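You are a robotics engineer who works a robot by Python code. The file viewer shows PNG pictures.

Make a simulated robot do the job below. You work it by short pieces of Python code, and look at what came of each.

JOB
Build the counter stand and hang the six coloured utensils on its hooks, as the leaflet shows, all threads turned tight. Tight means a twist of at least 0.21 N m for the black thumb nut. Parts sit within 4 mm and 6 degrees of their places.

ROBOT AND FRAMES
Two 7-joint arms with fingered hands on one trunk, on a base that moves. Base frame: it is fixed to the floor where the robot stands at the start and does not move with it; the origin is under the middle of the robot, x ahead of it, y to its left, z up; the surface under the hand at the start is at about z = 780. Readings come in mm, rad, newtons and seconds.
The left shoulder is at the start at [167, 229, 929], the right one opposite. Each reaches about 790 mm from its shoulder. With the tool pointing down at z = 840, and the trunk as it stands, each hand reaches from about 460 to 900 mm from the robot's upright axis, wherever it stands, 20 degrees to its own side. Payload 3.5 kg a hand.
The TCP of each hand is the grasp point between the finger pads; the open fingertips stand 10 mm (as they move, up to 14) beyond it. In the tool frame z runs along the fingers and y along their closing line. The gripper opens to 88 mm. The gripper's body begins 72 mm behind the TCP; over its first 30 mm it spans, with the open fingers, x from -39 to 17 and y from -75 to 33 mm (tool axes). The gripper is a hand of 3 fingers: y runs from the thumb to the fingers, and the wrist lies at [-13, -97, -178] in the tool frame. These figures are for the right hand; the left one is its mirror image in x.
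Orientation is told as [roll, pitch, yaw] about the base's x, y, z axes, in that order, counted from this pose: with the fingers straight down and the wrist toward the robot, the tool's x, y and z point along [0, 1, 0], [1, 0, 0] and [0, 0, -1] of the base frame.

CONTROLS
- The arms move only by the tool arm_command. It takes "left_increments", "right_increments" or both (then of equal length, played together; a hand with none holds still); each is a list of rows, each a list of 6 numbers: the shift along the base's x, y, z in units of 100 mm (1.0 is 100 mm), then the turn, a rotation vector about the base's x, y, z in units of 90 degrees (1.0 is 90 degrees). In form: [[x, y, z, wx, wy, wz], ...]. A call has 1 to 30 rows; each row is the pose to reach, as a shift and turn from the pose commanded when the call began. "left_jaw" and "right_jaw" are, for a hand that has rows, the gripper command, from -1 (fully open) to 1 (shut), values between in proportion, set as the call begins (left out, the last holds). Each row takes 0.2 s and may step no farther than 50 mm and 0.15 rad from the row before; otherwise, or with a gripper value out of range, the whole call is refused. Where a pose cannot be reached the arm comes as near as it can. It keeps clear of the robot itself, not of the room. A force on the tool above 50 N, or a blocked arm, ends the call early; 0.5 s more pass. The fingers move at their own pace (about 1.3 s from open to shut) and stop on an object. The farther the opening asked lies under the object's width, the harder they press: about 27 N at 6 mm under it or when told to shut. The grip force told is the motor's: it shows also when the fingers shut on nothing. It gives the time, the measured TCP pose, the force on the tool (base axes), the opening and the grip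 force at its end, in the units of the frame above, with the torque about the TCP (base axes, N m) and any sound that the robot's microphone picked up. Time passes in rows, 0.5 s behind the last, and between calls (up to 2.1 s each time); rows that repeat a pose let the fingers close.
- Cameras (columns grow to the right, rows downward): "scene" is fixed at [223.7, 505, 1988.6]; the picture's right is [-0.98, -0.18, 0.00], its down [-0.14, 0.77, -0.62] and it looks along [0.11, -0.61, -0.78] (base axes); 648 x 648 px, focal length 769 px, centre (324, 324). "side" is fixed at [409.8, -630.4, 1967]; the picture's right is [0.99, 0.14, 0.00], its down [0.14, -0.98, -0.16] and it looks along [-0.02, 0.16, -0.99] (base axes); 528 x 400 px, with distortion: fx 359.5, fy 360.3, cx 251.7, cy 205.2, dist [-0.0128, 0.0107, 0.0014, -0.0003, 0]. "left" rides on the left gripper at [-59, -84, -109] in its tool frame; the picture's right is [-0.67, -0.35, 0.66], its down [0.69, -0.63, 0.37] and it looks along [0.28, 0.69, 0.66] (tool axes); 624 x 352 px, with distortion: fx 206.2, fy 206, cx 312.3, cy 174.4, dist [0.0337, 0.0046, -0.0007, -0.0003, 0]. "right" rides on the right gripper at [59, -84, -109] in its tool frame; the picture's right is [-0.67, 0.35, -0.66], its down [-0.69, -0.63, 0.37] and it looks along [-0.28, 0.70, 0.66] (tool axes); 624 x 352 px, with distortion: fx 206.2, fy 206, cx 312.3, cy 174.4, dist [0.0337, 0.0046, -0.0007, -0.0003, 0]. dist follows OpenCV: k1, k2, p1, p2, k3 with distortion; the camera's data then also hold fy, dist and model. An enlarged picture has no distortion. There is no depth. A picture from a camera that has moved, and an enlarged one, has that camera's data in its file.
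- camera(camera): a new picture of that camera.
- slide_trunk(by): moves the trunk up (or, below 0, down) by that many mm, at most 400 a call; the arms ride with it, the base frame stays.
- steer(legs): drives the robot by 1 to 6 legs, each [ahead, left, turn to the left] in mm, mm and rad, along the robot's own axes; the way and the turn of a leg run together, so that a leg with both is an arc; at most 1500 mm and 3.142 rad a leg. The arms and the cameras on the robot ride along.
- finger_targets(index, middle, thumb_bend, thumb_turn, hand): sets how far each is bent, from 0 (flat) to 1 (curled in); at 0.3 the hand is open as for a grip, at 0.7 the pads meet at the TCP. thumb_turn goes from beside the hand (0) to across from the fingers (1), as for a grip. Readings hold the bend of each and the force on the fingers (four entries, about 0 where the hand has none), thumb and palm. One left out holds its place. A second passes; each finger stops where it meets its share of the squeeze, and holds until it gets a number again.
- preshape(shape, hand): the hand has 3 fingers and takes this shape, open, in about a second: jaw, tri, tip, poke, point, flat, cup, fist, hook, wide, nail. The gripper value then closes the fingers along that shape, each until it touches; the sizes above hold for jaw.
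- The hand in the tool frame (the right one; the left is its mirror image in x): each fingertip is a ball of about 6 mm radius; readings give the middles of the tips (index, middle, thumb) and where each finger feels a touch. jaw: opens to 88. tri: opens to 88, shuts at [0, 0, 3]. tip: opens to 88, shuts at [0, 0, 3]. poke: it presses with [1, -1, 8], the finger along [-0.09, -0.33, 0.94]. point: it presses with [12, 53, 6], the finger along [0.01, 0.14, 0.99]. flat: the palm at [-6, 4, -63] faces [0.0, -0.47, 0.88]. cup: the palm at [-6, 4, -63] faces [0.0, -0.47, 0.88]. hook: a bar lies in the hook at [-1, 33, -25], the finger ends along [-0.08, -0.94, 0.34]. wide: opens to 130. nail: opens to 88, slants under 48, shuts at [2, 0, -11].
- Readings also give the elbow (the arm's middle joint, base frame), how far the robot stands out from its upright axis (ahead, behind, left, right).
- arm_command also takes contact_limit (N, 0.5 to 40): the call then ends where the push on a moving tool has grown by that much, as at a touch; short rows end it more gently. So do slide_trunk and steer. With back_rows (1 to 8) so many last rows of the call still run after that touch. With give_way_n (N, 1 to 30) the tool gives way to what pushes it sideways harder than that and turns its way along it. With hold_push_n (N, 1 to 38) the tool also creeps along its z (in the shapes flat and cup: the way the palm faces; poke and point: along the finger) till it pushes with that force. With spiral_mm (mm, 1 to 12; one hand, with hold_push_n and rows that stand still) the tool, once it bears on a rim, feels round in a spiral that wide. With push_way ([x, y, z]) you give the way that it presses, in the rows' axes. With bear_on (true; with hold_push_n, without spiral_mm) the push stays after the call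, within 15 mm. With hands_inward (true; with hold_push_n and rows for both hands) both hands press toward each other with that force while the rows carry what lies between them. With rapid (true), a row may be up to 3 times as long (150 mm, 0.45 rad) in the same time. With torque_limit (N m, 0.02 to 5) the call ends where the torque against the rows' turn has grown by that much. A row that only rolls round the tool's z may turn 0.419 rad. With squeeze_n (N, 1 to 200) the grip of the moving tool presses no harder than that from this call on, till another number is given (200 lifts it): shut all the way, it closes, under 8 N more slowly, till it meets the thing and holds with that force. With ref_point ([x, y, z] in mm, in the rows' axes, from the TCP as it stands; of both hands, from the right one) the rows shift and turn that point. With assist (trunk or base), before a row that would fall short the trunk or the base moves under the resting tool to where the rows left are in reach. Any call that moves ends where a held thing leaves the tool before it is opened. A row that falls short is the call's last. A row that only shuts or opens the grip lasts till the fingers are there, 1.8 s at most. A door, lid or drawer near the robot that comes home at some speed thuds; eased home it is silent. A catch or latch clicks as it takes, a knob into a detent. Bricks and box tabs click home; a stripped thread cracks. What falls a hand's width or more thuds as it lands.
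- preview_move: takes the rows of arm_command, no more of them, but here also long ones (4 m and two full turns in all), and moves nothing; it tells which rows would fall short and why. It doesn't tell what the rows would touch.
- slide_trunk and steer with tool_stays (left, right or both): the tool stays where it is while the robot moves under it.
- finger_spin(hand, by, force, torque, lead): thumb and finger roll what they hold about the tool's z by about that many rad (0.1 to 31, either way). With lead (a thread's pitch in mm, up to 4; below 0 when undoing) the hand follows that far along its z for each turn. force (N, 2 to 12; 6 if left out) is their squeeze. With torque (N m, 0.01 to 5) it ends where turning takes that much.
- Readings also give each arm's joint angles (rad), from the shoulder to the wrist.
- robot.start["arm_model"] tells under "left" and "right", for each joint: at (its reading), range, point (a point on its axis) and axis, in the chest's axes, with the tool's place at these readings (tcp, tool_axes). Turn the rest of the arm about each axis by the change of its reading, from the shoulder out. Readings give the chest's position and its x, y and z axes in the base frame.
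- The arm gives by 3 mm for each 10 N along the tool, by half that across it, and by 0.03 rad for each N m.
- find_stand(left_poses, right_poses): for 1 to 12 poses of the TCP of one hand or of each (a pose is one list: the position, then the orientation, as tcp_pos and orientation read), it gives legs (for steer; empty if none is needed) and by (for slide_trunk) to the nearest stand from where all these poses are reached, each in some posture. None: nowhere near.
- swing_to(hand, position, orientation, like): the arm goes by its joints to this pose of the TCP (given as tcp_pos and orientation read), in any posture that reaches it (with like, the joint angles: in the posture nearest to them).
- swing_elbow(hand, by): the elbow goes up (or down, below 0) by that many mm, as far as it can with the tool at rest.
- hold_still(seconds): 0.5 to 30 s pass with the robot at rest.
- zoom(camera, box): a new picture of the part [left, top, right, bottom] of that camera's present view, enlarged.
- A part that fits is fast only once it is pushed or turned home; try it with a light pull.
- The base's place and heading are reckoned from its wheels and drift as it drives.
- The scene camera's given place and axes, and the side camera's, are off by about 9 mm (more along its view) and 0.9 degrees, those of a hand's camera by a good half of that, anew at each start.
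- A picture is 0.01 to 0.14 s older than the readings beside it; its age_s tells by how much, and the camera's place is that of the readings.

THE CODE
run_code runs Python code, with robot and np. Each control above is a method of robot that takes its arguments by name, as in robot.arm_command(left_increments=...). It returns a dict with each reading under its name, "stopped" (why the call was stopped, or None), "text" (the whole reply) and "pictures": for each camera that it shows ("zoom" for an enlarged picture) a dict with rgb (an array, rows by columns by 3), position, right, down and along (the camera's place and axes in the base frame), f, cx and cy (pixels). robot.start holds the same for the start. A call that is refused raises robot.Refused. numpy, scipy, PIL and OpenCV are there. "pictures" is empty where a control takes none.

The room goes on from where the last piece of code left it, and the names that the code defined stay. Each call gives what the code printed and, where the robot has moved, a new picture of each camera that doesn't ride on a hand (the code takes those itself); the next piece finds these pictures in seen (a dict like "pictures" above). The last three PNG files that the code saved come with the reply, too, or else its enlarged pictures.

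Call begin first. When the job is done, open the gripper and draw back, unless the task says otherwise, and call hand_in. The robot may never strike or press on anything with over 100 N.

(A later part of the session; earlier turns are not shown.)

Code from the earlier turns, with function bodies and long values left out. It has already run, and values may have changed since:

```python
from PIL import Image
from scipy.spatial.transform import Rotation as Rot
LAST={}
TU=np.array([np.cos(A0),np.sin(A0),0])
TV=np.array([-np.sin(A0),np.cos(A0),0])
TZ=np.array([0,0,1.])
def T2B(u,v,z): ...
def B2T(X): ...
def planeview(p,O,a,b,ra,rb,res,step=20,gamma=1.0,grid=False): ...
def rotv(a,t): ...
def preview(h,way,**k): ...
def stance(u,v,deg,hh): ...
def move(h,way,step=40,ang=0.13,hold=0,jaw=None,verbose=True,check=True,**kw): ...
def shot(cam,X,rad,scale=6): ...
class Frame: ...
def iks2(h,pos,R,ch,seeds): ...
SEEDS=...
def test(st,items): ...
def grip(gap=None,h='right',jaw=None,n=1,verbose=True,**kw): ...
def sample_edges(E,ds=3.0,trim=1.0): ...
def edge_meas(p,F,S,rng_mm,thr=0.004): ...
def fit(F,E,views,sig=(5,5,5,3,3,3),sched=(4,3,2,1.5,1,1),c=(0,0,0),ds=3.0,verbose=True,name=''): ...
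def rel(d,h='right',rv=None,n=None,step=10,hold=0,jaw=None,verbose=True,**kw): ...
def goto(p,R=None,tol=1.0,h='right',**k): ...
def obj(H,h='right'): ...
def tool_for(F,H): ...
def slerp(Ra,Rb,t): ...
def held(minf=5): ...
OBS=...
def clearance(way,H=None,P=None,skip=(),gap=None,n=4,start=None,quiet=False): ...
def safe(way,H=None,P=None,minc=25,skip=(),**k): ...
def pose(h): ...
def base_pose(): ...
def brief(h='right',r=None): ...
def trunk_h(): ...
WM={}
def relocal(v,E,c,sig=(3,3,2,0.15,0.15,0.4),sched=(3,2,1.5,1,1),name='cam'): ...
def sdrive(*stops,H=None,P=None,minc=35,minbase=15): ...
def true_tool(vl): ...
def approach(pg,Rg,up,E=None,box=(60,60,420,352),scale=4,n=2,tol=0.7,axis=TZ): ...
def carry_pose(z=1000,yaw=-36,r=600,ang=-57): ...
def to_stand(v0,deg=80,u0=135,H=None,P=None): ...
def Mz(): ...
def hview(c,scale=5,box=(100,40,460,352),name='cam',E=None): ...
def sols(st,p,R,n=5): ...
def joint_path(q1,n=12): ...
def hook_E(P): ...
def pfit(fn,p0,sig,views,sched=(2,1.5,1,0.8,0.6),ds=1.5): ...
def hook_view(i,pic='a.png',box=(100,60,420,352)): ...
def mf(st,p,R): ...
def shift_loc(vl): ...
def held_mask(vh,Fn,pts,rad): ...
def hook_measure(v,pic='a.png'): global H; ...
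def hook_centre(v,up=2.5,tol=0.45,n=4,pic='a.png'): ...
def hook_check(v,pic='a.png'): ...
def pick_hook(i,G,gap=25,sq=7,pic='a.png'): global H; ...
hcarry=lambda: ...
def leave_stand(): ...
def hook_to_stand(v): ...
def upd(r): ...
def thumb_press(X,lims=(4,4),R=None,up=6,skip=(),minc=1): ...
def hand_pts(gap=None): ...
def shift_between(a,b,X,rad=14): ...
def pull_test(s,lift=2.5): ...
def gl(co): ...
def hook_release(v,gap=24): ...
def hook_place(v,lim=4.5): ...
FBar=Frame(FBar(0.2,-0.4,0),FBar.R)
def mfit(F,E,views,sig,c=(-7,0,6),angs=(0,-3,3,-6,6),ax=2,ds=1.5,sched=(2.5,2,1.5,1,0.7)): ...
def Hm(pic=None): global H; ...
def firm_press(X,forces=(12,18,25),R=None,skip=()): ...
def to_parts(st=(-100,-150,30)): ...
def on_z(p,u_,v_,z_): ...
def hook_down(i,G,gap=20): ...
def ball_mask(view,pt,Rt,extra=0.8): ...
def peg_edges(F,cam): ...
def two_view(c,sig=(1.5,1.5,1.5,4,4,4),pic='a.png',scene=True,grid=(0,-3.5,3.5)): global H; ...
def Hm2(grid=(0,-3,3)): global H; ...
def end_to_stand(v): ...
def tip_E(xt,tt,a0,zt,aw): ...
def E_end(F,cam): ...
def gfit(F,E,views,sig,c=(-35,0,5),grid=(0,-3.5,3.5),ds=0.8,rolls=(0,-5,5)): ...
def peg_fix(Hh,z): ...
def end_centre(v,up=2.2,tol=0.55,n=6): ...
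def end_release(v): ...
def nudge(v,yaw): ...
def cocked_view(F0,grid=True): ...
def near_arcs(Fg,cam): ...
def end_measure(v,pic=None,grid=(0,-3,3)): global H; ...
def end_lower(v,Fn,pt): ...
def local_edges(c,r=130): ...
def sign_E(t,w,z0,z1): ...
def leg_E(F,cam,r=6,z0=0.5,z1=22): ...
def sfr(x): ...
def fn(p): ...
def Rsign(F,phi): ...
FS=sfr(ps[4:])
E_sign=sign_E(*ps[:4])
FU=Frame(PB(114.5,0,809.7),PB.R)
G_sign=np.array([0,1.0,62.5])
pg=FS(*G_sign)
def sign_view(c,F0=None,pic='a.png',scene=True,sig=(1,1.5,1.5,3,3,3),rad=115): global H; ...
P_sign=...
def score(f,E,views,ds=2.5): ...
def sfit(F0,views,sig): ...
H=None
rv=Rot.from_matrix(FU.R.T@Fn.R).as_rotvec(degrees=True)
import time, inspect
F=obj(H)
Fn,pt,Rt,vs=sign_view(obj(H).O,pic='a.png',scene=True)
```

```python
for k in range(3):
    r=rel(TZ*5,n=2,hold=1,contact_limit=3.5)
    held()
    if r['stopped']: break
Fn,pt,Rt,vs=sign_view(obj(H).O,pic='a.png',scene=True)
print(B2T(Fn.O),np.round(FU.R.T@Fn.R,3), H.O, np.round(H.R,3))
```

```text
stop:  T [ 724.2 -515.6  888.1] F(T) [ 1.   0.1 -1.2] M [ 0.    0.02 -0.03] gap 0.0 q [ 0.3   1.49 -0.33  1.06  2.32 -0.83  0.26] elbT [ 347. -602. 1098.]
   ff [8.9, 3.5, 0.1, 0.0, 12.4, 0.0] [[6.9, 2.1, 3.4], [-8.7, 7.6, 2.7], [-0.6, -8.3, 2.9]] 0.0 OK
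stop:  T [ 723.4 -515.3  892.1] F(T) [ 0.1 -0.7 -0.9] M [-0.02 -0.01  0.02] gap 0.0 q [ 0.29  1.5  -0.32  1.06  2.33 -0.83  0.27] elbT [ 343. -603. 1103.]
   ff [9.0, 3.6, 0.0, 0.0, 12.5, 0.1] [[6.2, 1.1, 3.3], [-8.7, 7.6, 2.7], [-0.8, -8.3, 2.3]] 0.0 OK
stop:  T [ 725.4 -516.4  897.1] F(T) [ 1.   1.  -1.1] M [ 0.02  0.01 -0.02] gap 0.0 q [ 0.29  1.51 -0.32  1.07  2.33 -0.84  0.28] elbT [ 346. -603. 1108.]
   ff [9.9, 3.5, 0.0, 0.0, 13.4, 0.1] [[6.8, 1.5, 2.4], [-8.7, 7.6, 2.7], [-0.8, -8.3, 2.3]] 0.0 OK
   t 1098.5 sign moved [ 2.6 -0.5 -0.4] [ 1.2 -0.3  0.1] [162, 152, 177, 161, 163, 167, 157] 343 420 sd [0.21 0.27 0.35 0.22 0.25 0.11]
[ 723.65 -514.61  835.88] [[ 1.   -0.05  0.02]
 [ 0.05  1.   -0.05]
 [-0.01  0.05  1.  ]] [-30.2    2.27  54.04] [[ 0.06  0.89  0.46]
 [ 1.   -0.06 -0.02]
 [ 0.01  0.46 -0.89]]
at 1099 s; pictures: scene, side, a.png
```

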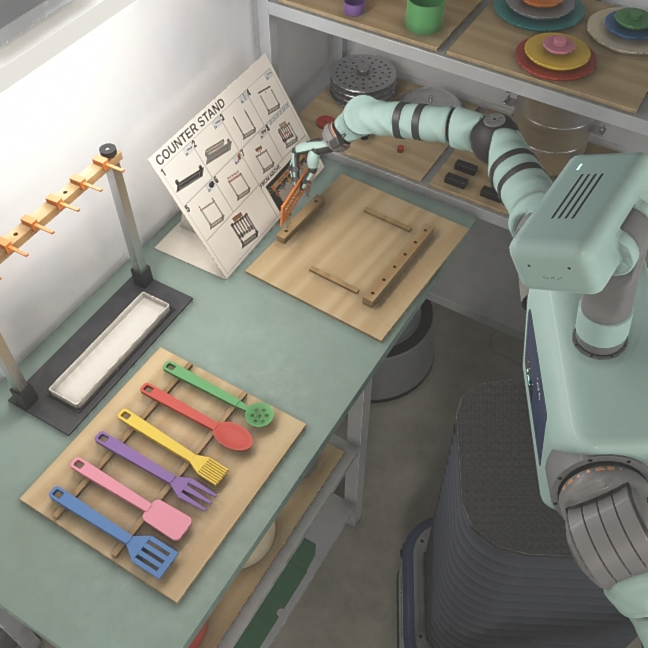

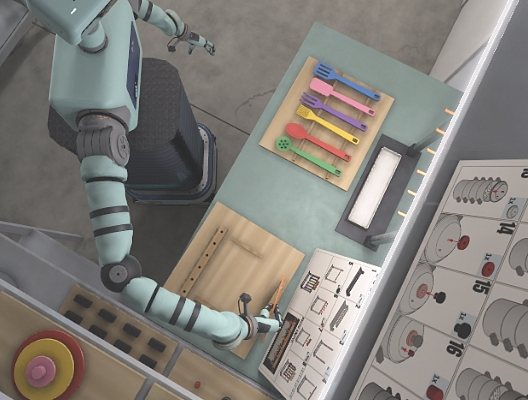

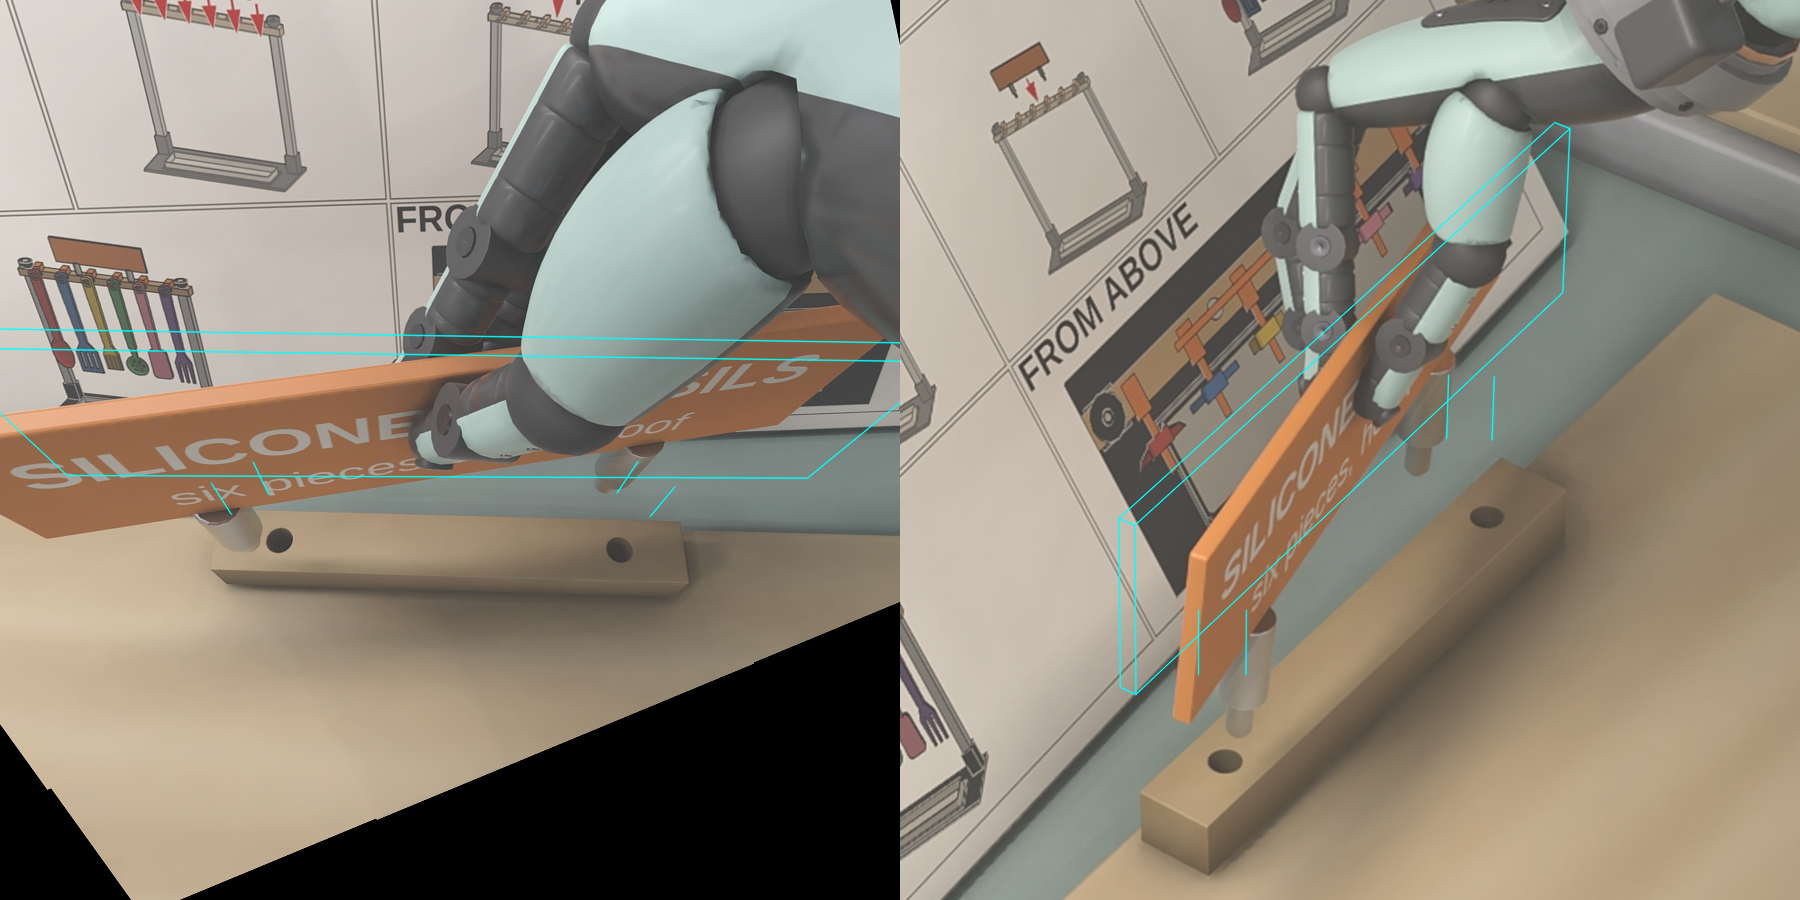

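```python
p,R=pose('right')
H0=Frame(R.T@(FU.O+TZ*0-p),R.T@FU.R)
tips=np.array(LAST['right_fingertips']);print(tips)
print(len(vs),[v['rgb'].shape for v in vs])
# nominal in-hand frame
Rn=Rsign(FU,30);Hn=Frame(Rn.T@(FU.O-FU(*G_sign)),Rn.T@FU.R);print(Hn.O,np.round(Hn.R,2))
best=None
for a in (-25,-20,-15,15,20,25):
    Rz=Rot.from_rotvec([0,0,np.radians(a)]).as_matrix();c0=np.array([0,0,3.])
    Ht=Frame(c0+Rz@(Hn.O-c0),Rz@Hn.R);F0=Frame(pt+Rt@Ht.O,Rt@Ht.R)
    E=E_sign+leg_E(F0,vs[0])*2
    f=fit(F0,E,vs,sig=(3,3,3,6,6,6),c=(0,0,60),sched=(6,5,4,3,2.5,2,1.5,1,0.8),ds=2.5,verbose=False);f.score=score(f,E,vs);print(a,round(f.score),f.ntot)
    if best is None or f.score>best.score: best=f
Fn=sfit(best,vs,(1,1.5,1.5,3,3,3));print(Fn.scores,Fn.ntot)
H=Frame(Rt.T@(Fn.O-pt),Rt.T@Fn.R);print(H.O,np.round(H.R,3),Rot.from_matrix(H.R@Hn.R.T).as_rotvec(degrees=True))
Fn,pt,Rt,vs=sign_view(obj(H).O,pic='a.png',scene=True)
```

```text
[[ 6.8  1.5  2.4]
 [-8.7  7.6  2.7]
 [-0.8 -8.3  2.3]]
2 [(1150, 1423, 3), (757, 757, 3)]
[-32.12  -0.    53.63] [[-0.    0.87  0.5 ]
 [ 1.   -0.   -0.  ]
 [-0.    0.5  -0.87]]
-25 160 378
-20 168 387
-15 352 442
15 185 473
20 179 472
25 170 447
[354] 442
[-26.74   3.7   54.4 ] [[ 0.25  0.86  0.45]
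 [ 0.97 -0.22 -0.11]
 [ 0.01  0.46 -0.89]] [  0.73   2.73 -14.24]
   t 1098.5 sign moved [-0.1 -0.6 -0.5] [ 0.2 -0.1  0.2] [367] 424 439 sd [0.13 0.2  0.32 0.19 0.13 0.07]
at 1099 s; pictures: a.png
```

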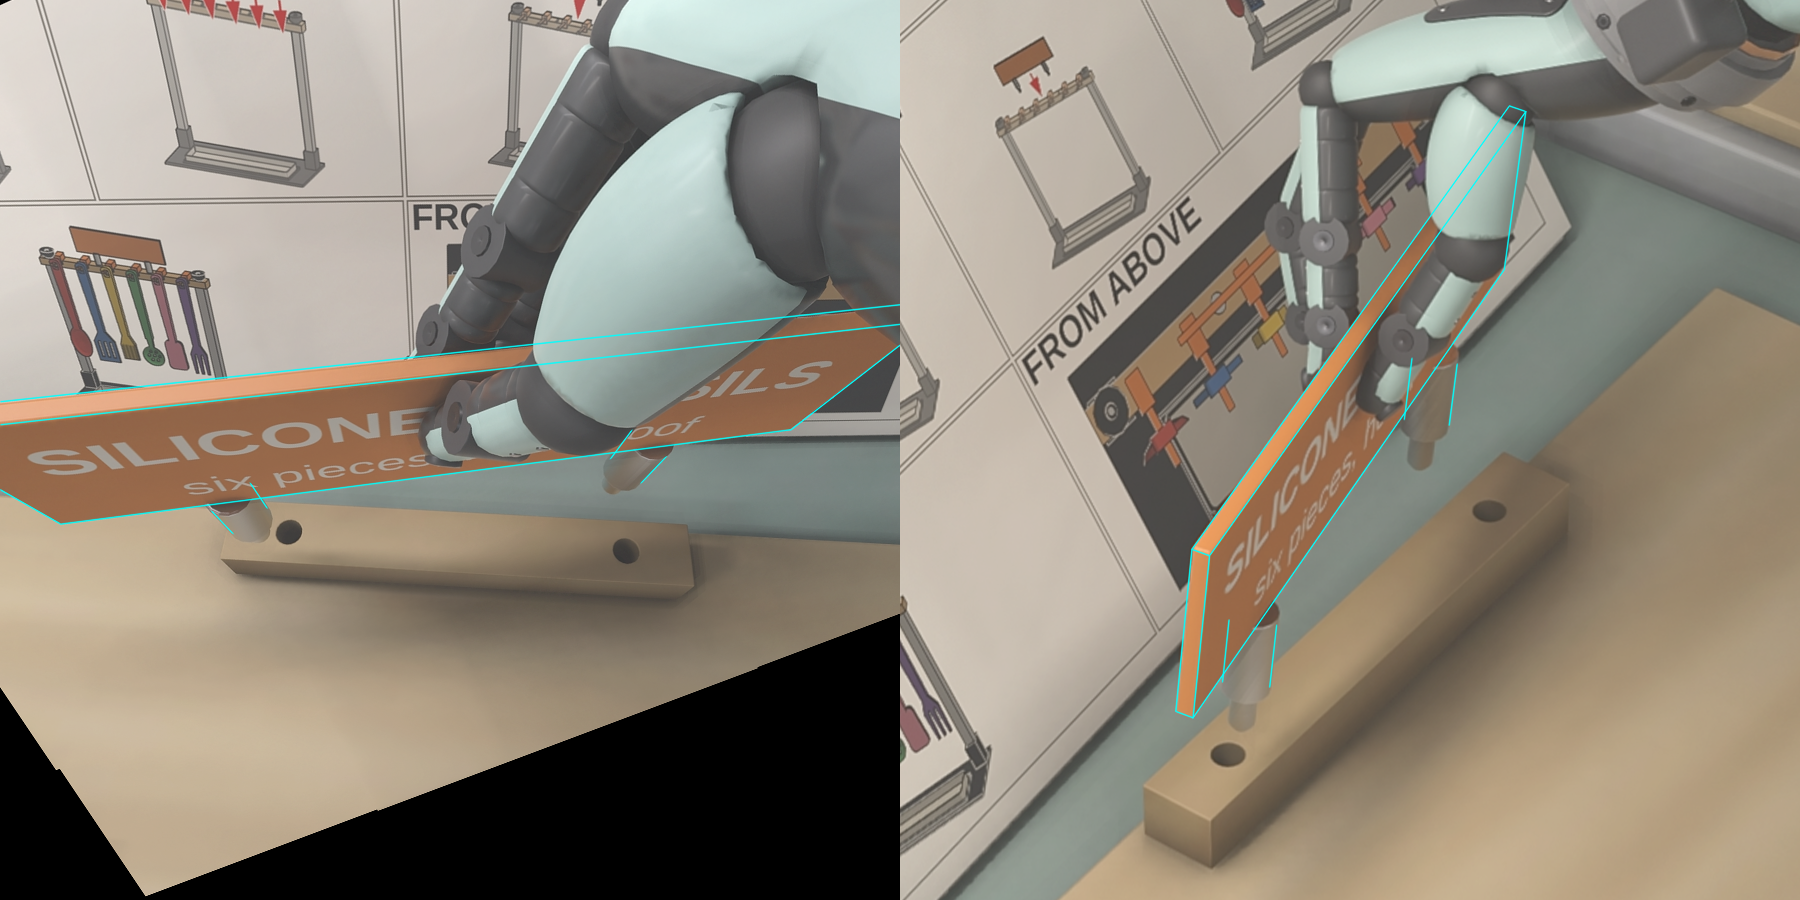

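```python
Hs0=H
r=upd(robot.hold_still(seconds=4));held()
Fn,pt,Rt,vs=sign_view(obj(H).O,pic='a.png',scene=True)
print(Rot.from_matrix(H.R@Hs0.R.T).as_rotvec(degrees=True),H.O-Hs0.O)
```

```text
   ff [10.1, 3.2, 0.0, 0.0, 13.5, 0.1] [[6.8, 1.5, 2.4], [-7.9, 6.4, 3.3], [0.9, -8.0, 3.9]] 0.0 OK
   t 1102.5 sign moved [0.  0.5 0.7] [ 0.8  0.3 -1.5] [354] 401 452 sd [0.13 0.21 0.31 0.19 0.14 0.07]
[-0.24  0.83  1.51] [ 1.37 -0.63 -0.06]
at 1103 s; pictures: scene, side, a.png
```

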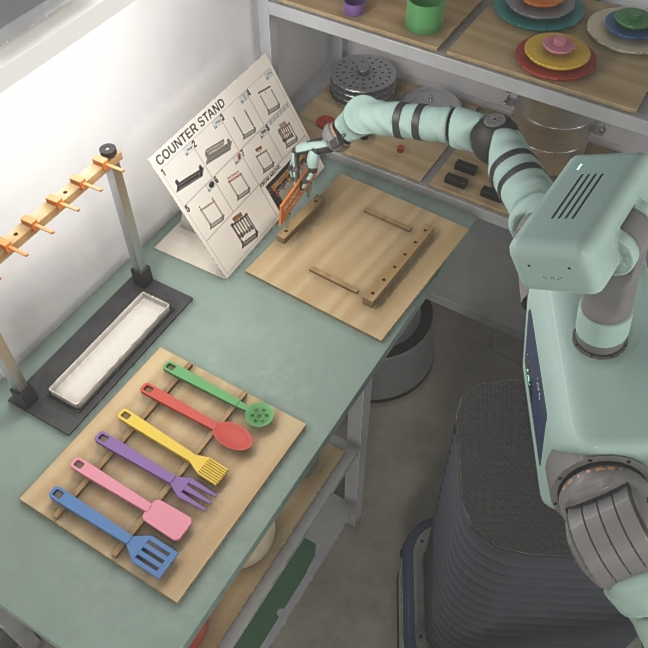

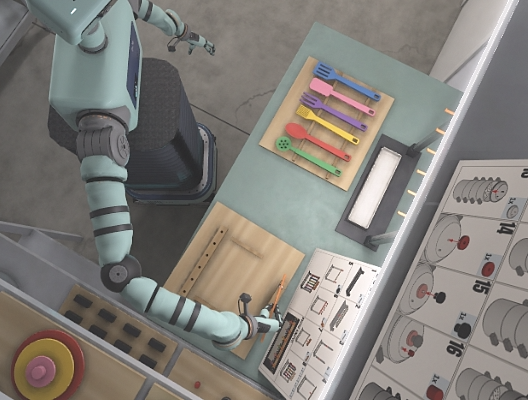

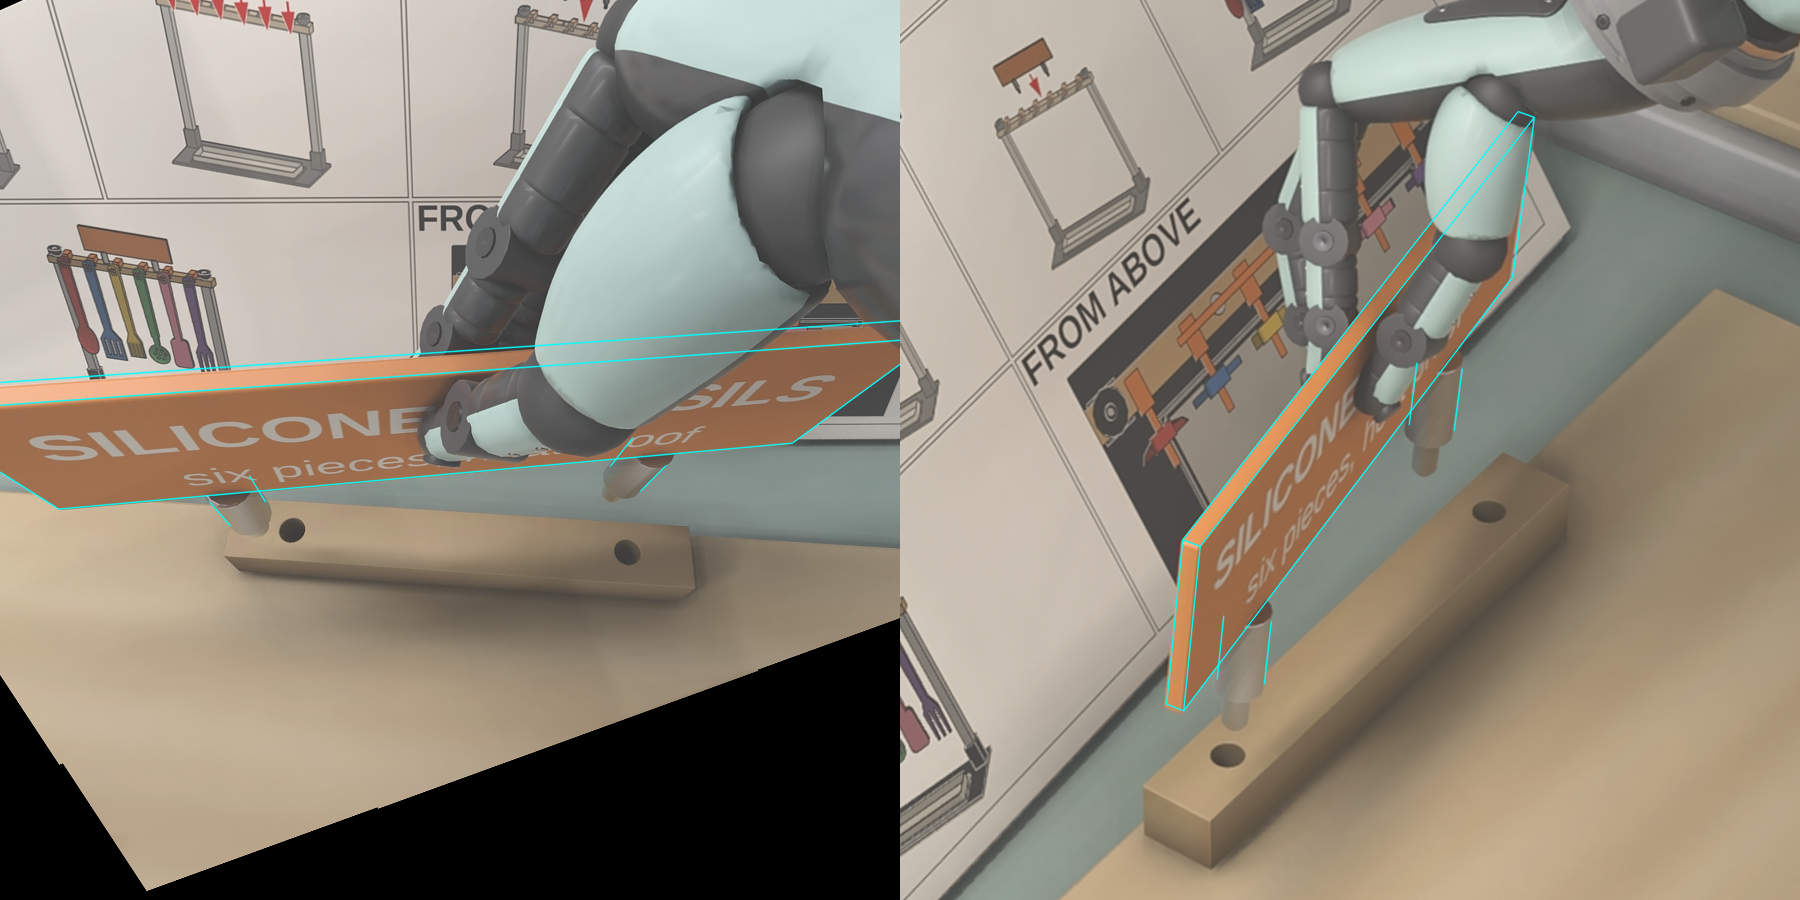

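```python
for k in range(6):
    r=upd(robot.hold_still(seconds=1.0))
    Fn,pt,Rt,vs=sign_view(obj(H).O,pic=None,scene=True) if k<5 else sign_view(obj(H).O,pic='a.png',scene=True)
    print(Rot.from_matrix(H.R@Hn.R.T).as_rotvec(degrees=True).round(1),H.O.round(1),r['right_finger forces'],r['right_fingertips'],r.get('right_finger bends'))
print([k for k in LAST.keys()])
ims=[planeview(vs[1],Fn(0,s*58,0),np.cross(Fn.R[:,2],(Fn(0,s*58,0)-vs[1]['position']))/np.linalg.norm(np.cross(Fn.R[:,2],(Fn(0,s*58,0)-vs[1]['position']))),Fn.R[:,2],(-15,15),(30,-25),14,step=2) for s in(1,-1)]
I=Image.new('RGB',(ims[0].width*2,ims[0].height));I.paste(ims[0],(0,0));I.paste(ims[1],(ims[0].width,0));I.save('b.png')
```

```text
t 1103.5 sign moved [-0.   0.3  0. ] [-0.2  0.  -0.1] [361] 404 452 sd [0.13 0.2  0.31 0.18 0.14 0.07]
[  0.3   3.5 -12.8] [-25.9   3.2  54.7] [10.1, 3.3, 0.0, 0.0, 13.5, 0.0] [[6.8, 1.5, 2.4], [-7.9, 6.4, 3.3], [0.9, -8.0, 3.9]] None
   t 1104.5 sign moved [-0.1 -0.   0.1] [-1.3 -0.2 -0.8] [358] 401 452 sd [0.14 0.21 0.32 0.18 0.15 0.07]
[ -0.3   2.2 -12.2] [-27.    3.5  53.9] [9.9, 3.5, 0.1, 0.0, 13.5, 0.0] [[6.8, 1.5, 2.4], [-7.9, 6.4, 3.3], [0.9, -8.0, 3.9]] None
   t 1105.5 sign moved [-0.   0.   0.1] [-0.1 -0.  -0. ] [352] 399 452 sd [0.14 0.21 0.32 0.18 0.15 0.07]
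[ -0.4   2.1 -12.2] [-27.1   3.5  53.7] [9.8, 3.7, 0.0, 0.0, 13.6, 0.0] [[6.8, 1.5, 2.4], [-7.9, 6.4, 3.3], [0.9, -8.0, 3.9]] None
   t 1106.5 sign moved [0.  0.1 0. ] [-0.1 -0.  -0. ] [350] 397 454 sd [0.14 0.2  0.31 0.17 0.15 0.07]
[ -0.5   2.  -12.2] [-27.    3.6  53.8] [9.9, 3.6, 0.0, 0.1, 13.5, 0.0] [[6.8, 1.5, 2.4], [-7.9, 6.4, 3.3], [0.9, -8.0, 3.9]] None
   t 1107.5 sign moved [-0.1 -0.1  0.1] [0.1 0.  0. ] [353] 405 453 sd [0.14 0.2  0.31 0.17 0.15 0.07]
[ -0.4   2.1 -12.2] [-27.    3.5  53.7] [9.8, 3.6, 0.0, 0.0, 13.5, 0.1] [[6.8, 1.5, 2.4], [-7.9, 6.4, 3.3], [0.9, -8.0, 3.9]] None
   t 1108.5 sign moved [ 0.1  0.1 -0.1] [-0.1 -0.  -0. ] [348] 406 454 sd [0.14 0.2  0.31 0.17 0.14 0.07]
[ -0.5   2.  -12.2] [-27.1   3.6  53.7] [9.9, 3.6, 0.1, 0.0, 13.5, 0.0] [[6.8, 1.5, 2.4], [-7.9, 6.4, 3.3], [0.9, -8.0, 3.9]] None
['stopped', 'time_s', 'left_tcp_pos', 'left_orientation', 'left_wrist_force', 'left_wrist_torque', 'left_finger_gap', 'left_grip_force', 'left_shape', 'left_bend', 'left_finger forces', 'left_fingertips', 'left_joint angles', 'left_elbow', 'right_tcp_pos', 'right_orientation', 'right_wrist_force', 'right_wrist_torque', 'right_finger_gap', 'right_grip_force', 'right_shape', 'right_bend', 'right_finger forces', 'right_fingertips', 'right_joint angles', 'right_elbow', 'trunk travel left (down, up)', 'robot x, y, heading', 'stands out', 'chest position', 'chest axes', 'arm_model', 'left_mean force', 'right_mean force', "right joints allow a turn about the tool's z of", 'right_touch', 'stopped in row 10 (right hand)', 'stopped in row 6 (right hand)', 'stopped in row 21 (right hand)', 'stopped in row 5 (right hand)', 'stopped in row 16 (right hand)', 'stopped in row 13 (right hand)', 'fingers rolled', 'strokes', 'stopped in row 14 (right hand)', 'stopped in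 row 17 (right hand)', 'stopped in row 11 (right hand)', 'stopped in row 12 (right hand)', 'stopped in row 7 (right hand)', 'stopped in row 9 (right hand)', 'stopped in row 8 (right hand)']
at 1109 s; pictures: scene, side, a.png, b.png
```

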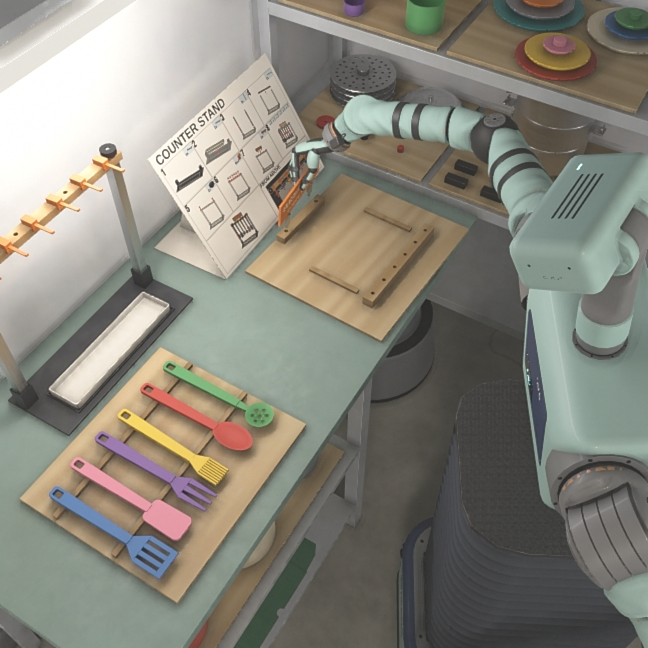

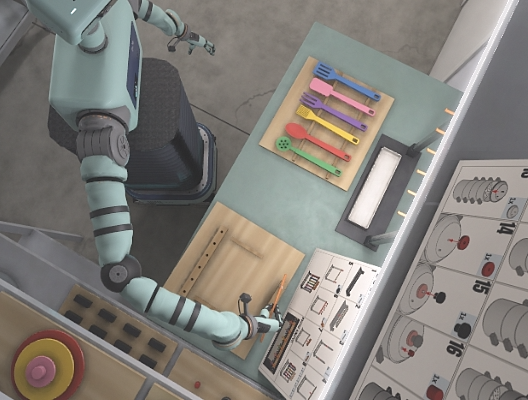

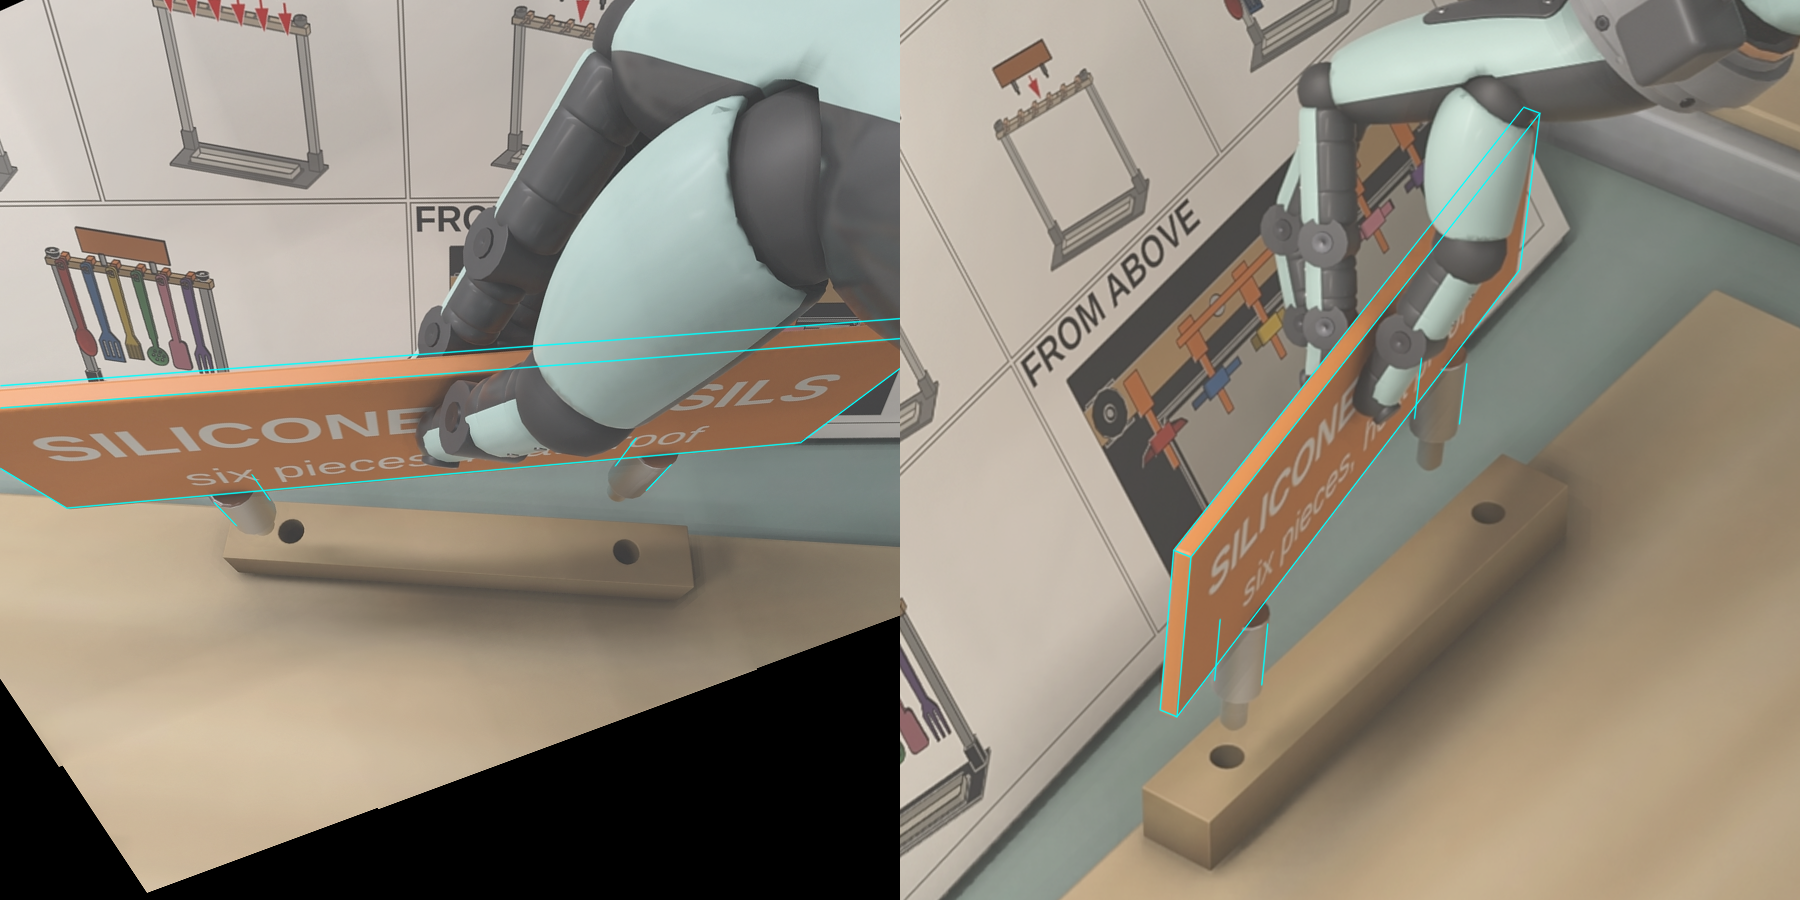

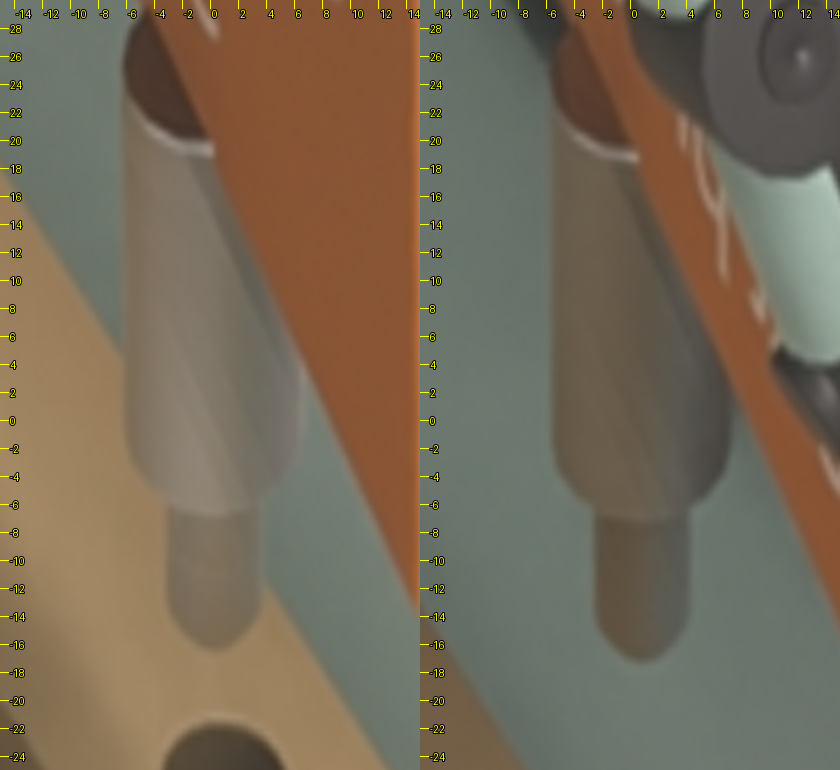

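```python
print(P_sign.min(0),P_sign.max(0),len(P_sign))
print(base_pose(),trunk_h())
for k,(F,lo,hi) in OBS.items(): print(k,B2T(F.O).round(0),np.round(lo),np.round(hi))
```

```text
[ -5.  -99.5 -14. ] [ 5.  99.5 78.3] 316
(np.float64(-12.803323574525194), np.float64(-187.17529531793895), np.float64(28.17716617904161)) 191.0
table [0. 0. 0.] [ 392 -760  700] [975 340 782]
wall [0. 0. 0.] [ 984 -900  700] [1100  600 1700]
lamp [0. 0. 0.] [ 760 -900 1432] [ 980  500 1700]
rack [0. 0. 0.] [ -400 -1200  1105] [1000 -738 1800]
board [ 606. -510.   -1.] [-203 -189  780] [129 189 800]
sign [ 722. -516.  809.] [  -6 -100  -12] [  6 100  79]
leaflet [ 763. -282.  785.] [   0    0 -120] [430 315   3]
utensils [0. 0. 0.] [430 -75 780] [770 305 812]
base [905. -19.  -2.] [-115 -190  780] [ 35 190 809]
postL [905. -19.  -2.] [-15. 156. 780.] [  15  187 1141]
postR [905. -19.  -2.] [ -15 -187  780] [  15. -156. 1141.]
top [905. -19.  -2.] [ -12 -190 1109] [  12  190 1126]
rail [ 606. -510.   -1.] [-152 -129  790] [-128.  130.  814.]
hk-87 [ 906. -107. 1123.] [-17  -7  -7] [ 8.  7. 12.]
arm-87 [ 906. -107. 1123.] [-57  -3   3] [-17   3   9]
hk-29 [ 906.  -49. 1123.] [-17  -7  -7] [ 8.  7. 12.]
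arm-29 [ 906.  -49. 1123.] [-57  -3   3] [-17   3   9]
hk29 [ 905.    9. 1123.] [-17  -7  -7] [ 8.  7. 12.]
arm29 [ 905.    9. 1123.] [-57  -3   3] [-17   3   9]
hk87 [ 904.   67. 1123.] [-17  -7  -7] [ 8.  7. 12.]
arm87 [ 904.   67. 1123.] [-57  -3   3] [-17   3   9]
rack_lo [0. 0. 0.] [ -400 -1200     0] [1000 -742  835]
rack_in [0. 0. 0.] [ -400 -1200     0] [1000 -800 1800]
hk-145 [ 908. -165. 1123.] [-17  -7  -7] [ 8.  7. 12.]
arm-145 [ 908. -165. 1123.] [-57  -3   3] [-17   3   9]
hk145 [ 903.  125. 1123.] [-17  -7  -7] [ 8.  7. 12.]
arm145 [ 903.  125. 1123.] [-57  -3   3] [-17   3   9]
at 1109 s; pictures: none, as the robot has not moved
```

```python
OBS_sign=OBS.pop('sign')
OBS['holder']=(Frame(FU.O,FU.R),[-12,-76,-20],[12,76,0])
FSg=Frame(FBar(0,0,0),FBar.R)
pp,Rp=tool_for(FSg,H);print(B2T(pp),B2T(Rp[:,2]).round(2),B2T(Rp[:,1]).round(2))
for st in [(135,-260,80,220),(135,-280,80,220),(135,-240,80,220),(135,-220,80,220),(105,-160,70,220),(105,-200,70,220),(135,-260,80,260),(135,-300,80,220)]:
    test(st,[('place',pp,Rp),('up',pp+TZ*40,Rp),('front',pp+TZ*50-TU*150,Rp)])
sols((135,-260,80,220),pp,Rp)
sols((135,-230,80,220),pp,Rp)
print(clearance([(pp,Rp)],H,P_sign,start=(pp+TZ*40,Rp),n=8))
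print(clearance([(pp,Rp)],start=(pp+TZ*60,Rp),n=8))
```

```text
[ 908.14  -21.23 1183.5 ] [-0.02  0.47 -0.88] [ 0.98 -0.17 -0.11]
(135, -260, 80, 220)  place:0.95 up:0.87 front:0.40
(135, -280, 80, 220)  place:0.91 up:0.81 front:0.41
(135, -240, 80, 220)  place:0.92 up:0.85 front:0.30
(135, -220, 80, 220)  place:0.88 up:0.80 front:0.20
(105, -160, 70, 220)  place:0.87 up:0.76 front:0.44
(105, -200, 70, 220)  place:0.79 up:0.78 front:0.64
(135, -260, 80, 260)  place:0.96 up:0.93 front:0.44
(135, -300, 80, 220)  place:0.86 up:0.74 front:0.44
   0.95 [-0.15  1.61  0.83  1.32  1.68 -1.89  1.94] [ 677. -302. 1194.]
   0.54 [-0.61  1.7   1.08  1.3   1.76 -1.68  1.91] [ 668. -319. 1231.]
   0.43 [ 1.47  2.13 -1.31  1.39  1.9  -1.4   1.83] [ 647. -326. 1284.]
   0.40 [ 1.13  2.16 -1.08  1.38  1.98 -1.29  1.79] [ 640. -324. 1302.]
   0.40 [ 1.06  2.17 -1.04  1.38  1.99 -1.27  1.78] [ 638. -323. 1306.]
   0.89 [-0.26  1.55  1.    1.37  1.68 -1.95  1.92] [ 675. -290. 1181.]
   0.40 [-0.75  1.63  1.25  1.35  1.76 -1.71  1.89] [ 665. -313. 1224.]
   0.35 [ 1.43  2.22 -1.31  1.44  1.94 -1.35  1.77] [ 637. -319. 1289.]
   0.31 [ 1.11  2.25 -1.13  1.43  2.03 -1.21  1.72] [ 626. -315. 1313.]
   0.30 [ 1.04  2.26 -1.1   1.43  2.05 -1.19  1.7 ] [ 623. -313. 1319.]
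clearance [('lamp', (-8.2, 'hand15', np.float64(0.0))), ('top', (-6.5, 'held', np.float64(0.89))), ('hk-87', (12.0, 'held', np.float64(1.0))), ('hk-29', (12.0, 'held', np.float64(1.0))), ('hk29', (12.0, 'held', np.float64(1.0))), ('hk87', (12.0, 'held', np.float64(1.0))), ('arm87', (21.3, 'held', np.float64(1.0))), ('arm-87', (21.4, 'held', np.float64(1.0)))]
-8.2
clearance [('lamp', (-28.2, 'hand15', np.float64(0.0))), ('hk-29', (36.3, 'hand1', np.float64(1.0))), ('wall', (38.1, 'hand10', np.float64(1.0))), ('hk29', (44.5, 'hand0', np.float64(1.0))), ('top', (45.9, 'hand1', np.float64(1.0))), ('arm-29', (46.7, 'hand1', np.float64(1.0))), ('arm29', (51.5, 'hand2', np.float64(1.0))), ('hk-87', (73.5, 'hand4', np.float64(1.0)))]
-28.2
at 1109 s; pictures: none, as the robot has not moved
```

```python
def sign_carry(z=1120,r=640,ang=-57,yaw=-70):
    u,v,d=base_pose();a=np.radians(d+ang);Rp=tool_for(FSg,H)[1]
    return T2B(u+r*np.cos(a),v+r*np.sin(a),z),rotv(TZ,np.radians(d+yaw))@Rp
p,R=pose('right');pc,Rc=sign_carry()
way=[(p+TZ*25-TU*25,R),(p+TZ*90-TU*100,slerp(R,Rc,0.2)),(pc,Rc)]
print(B2T(pc));clearance(way,H,P_sign,n=6);print(preview('right',way))
ch=stance(*base_pose(),220)
for m,q,el in iks2('right',pc,Rc,ch,SEEDS)[:5]: print('   %.2f'%m,q.round(2),B2T(el).round(0))
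```

```text
[ 547.91 -495.72 1120.  ]
clearance [('holder', (12.4, 'held', np.float64(0.0))), ('board', (22.1, 'held', np.float64(0.0))), ('table', (38.8, 'held', np.float64(0.0))), ('leaflet', (41.2, 'held', np.float64(0.0))), ('rack', (75.5, 'hand15', np.float64(1.0))), ('rack_lo', (131.0, 'held', np.float64(0.0)))]
every row is in reach
right fingertips at the last pose, as now bent (base frame): [[360.0, -645.0, 1121.0], [348.0, -653.0, 1114.0], [351.0, -636.0, 1120.0]]
   0.39 [-0.74  1.48  1.19  2.12  1.78 -1.85  2.41] [ 220. -671. 1190.]
   0.38 [-0.35  1.37  0.98  2.13  1.85 -2.15  2.48] [ 245. -661. 1135.]
   0.18 [ 1.31  2.39 -1.24  2.2   1.75 -1.23  2.26] [ 179. -636. 1309.]
   0.15 [ 1.18  2.41 -1.15  2.2   1.75 -1.15  2.24] [ 176. -628. 1325.]
   0.12 [ 1.04  2.45 -1.07  2.19  1.76 -1.06  2.22] [ 174. -617. 1343.]
at 1109 s; pictures: scene, side
```

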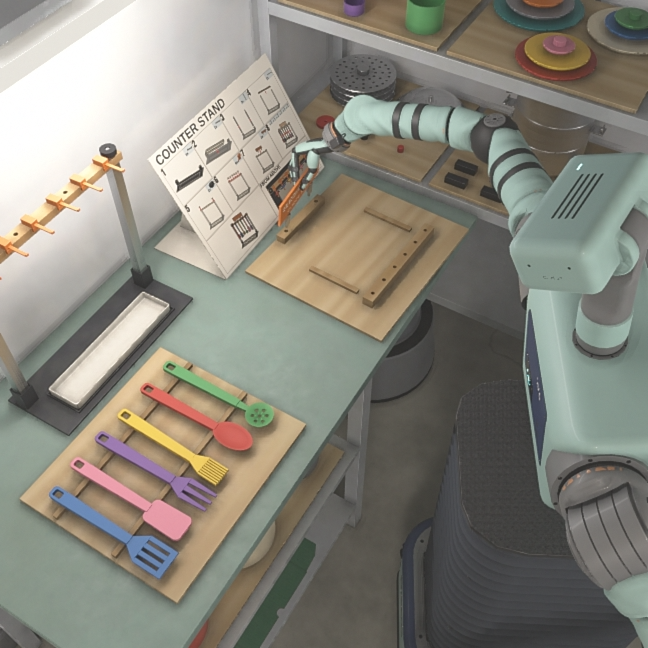

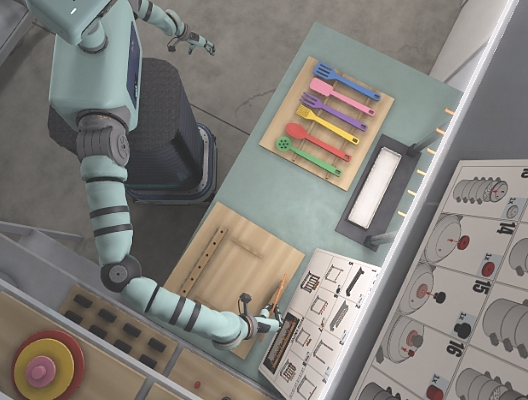

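```python
pc,Rc=sign_carry(z=970,r=660,ang=-42,yaw=-50)
way=[(p+TZ*25-TU*25,R),(p+TZ*60-TU*70+TV*40,slerp(R,Rc,0.2)),(pc,Rc)]
print(B2T(pc));clearance(way,H,P_sign,n=6)
ch=stance(*base_pose(),191)
for m,q,el in iks2('right',pc,Rc,ch,SEEDS)[:5]: print('   %.2f'%m,q.round(2),B2T(el).round(0))
r=safe(way,H,P_sign,minc=10,step=16,ang=0.06,hold=1);held()
Fn,pt,Rt,vs=sign_view(obj(H).O,pic='a.png',scene=True)
print(Rot.from_matrix(H.R@Hn.R.T).as_rotvec(degrees=True).round(1),H.O.round(1))
```

```text
[ 628.08 -344.86  970.  ]
clearance [('holder', (12.4, 'held', np.float64(0.0))), ('board', (22.1, 'held', np.float64(0.0))), ('table', (38.8, 'held', np.float64(0.0))), ('leaflet', (41.2, 'held', np.float64(0.0))), ('rack', (75.5, 'hand15', np.float64(1.0))), ('rack_lo', (131.0, 'held', np.float64(0.0)))]
   0.49 [ 0.25  1.57 -0.09  2.02  1.38 -1.41  2.27] [ 337. -611. 1132.]
   0.49 [ 0.25  1.57 -0.09  2.02  1.38 -1.41  2.27] [ 337. -611. 1132.]
   0.48 [ 0.39  1.75 -0.35  2.03  1.37 -1.21  2.32] [ 337. -606. 1182.]
   0.48 [ 0.48  1.78 -0.46  2.04  1.36 -1.17  2.33] [ 337. -603. 1192.]
   0.45 [ 0.95  1.85 -0.99  2.06  1.33 -1.08  2.35] [ 338. -597. 1215.]
stop:  T [ 628.1 -343.4  972.7] F(T) [-0.2  0.7 -1.7] M [ 0.    0.   -0.01] gap 0.0 q [-0.76  2.03  0.64  1.98  1.32 -0.94  2.39] elbT [ 336. -580. 1248.]
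   ff [9.9, 3.1, 0.1, 0.1, 13.0, 0.0] [[6.8, 1.5, 2.4], [-7.9, 6.4, 3.3], [0.9, -8.0, 3.9]] 0.0 OK
   t 1112.4 sign moved [-0.9 -1.7  0.4] [ 0.2 -0.4 -0.8] [374, 411, 342, 319, 333, 204, 372] 474 534 sd [0.15 0.14 0.21 0.13 0.14 0.09]
[ -1.2   2.2 -11.7] [-28.3   3.4  52.7]
at 1112 s; pictures: scene, side, a.png
```

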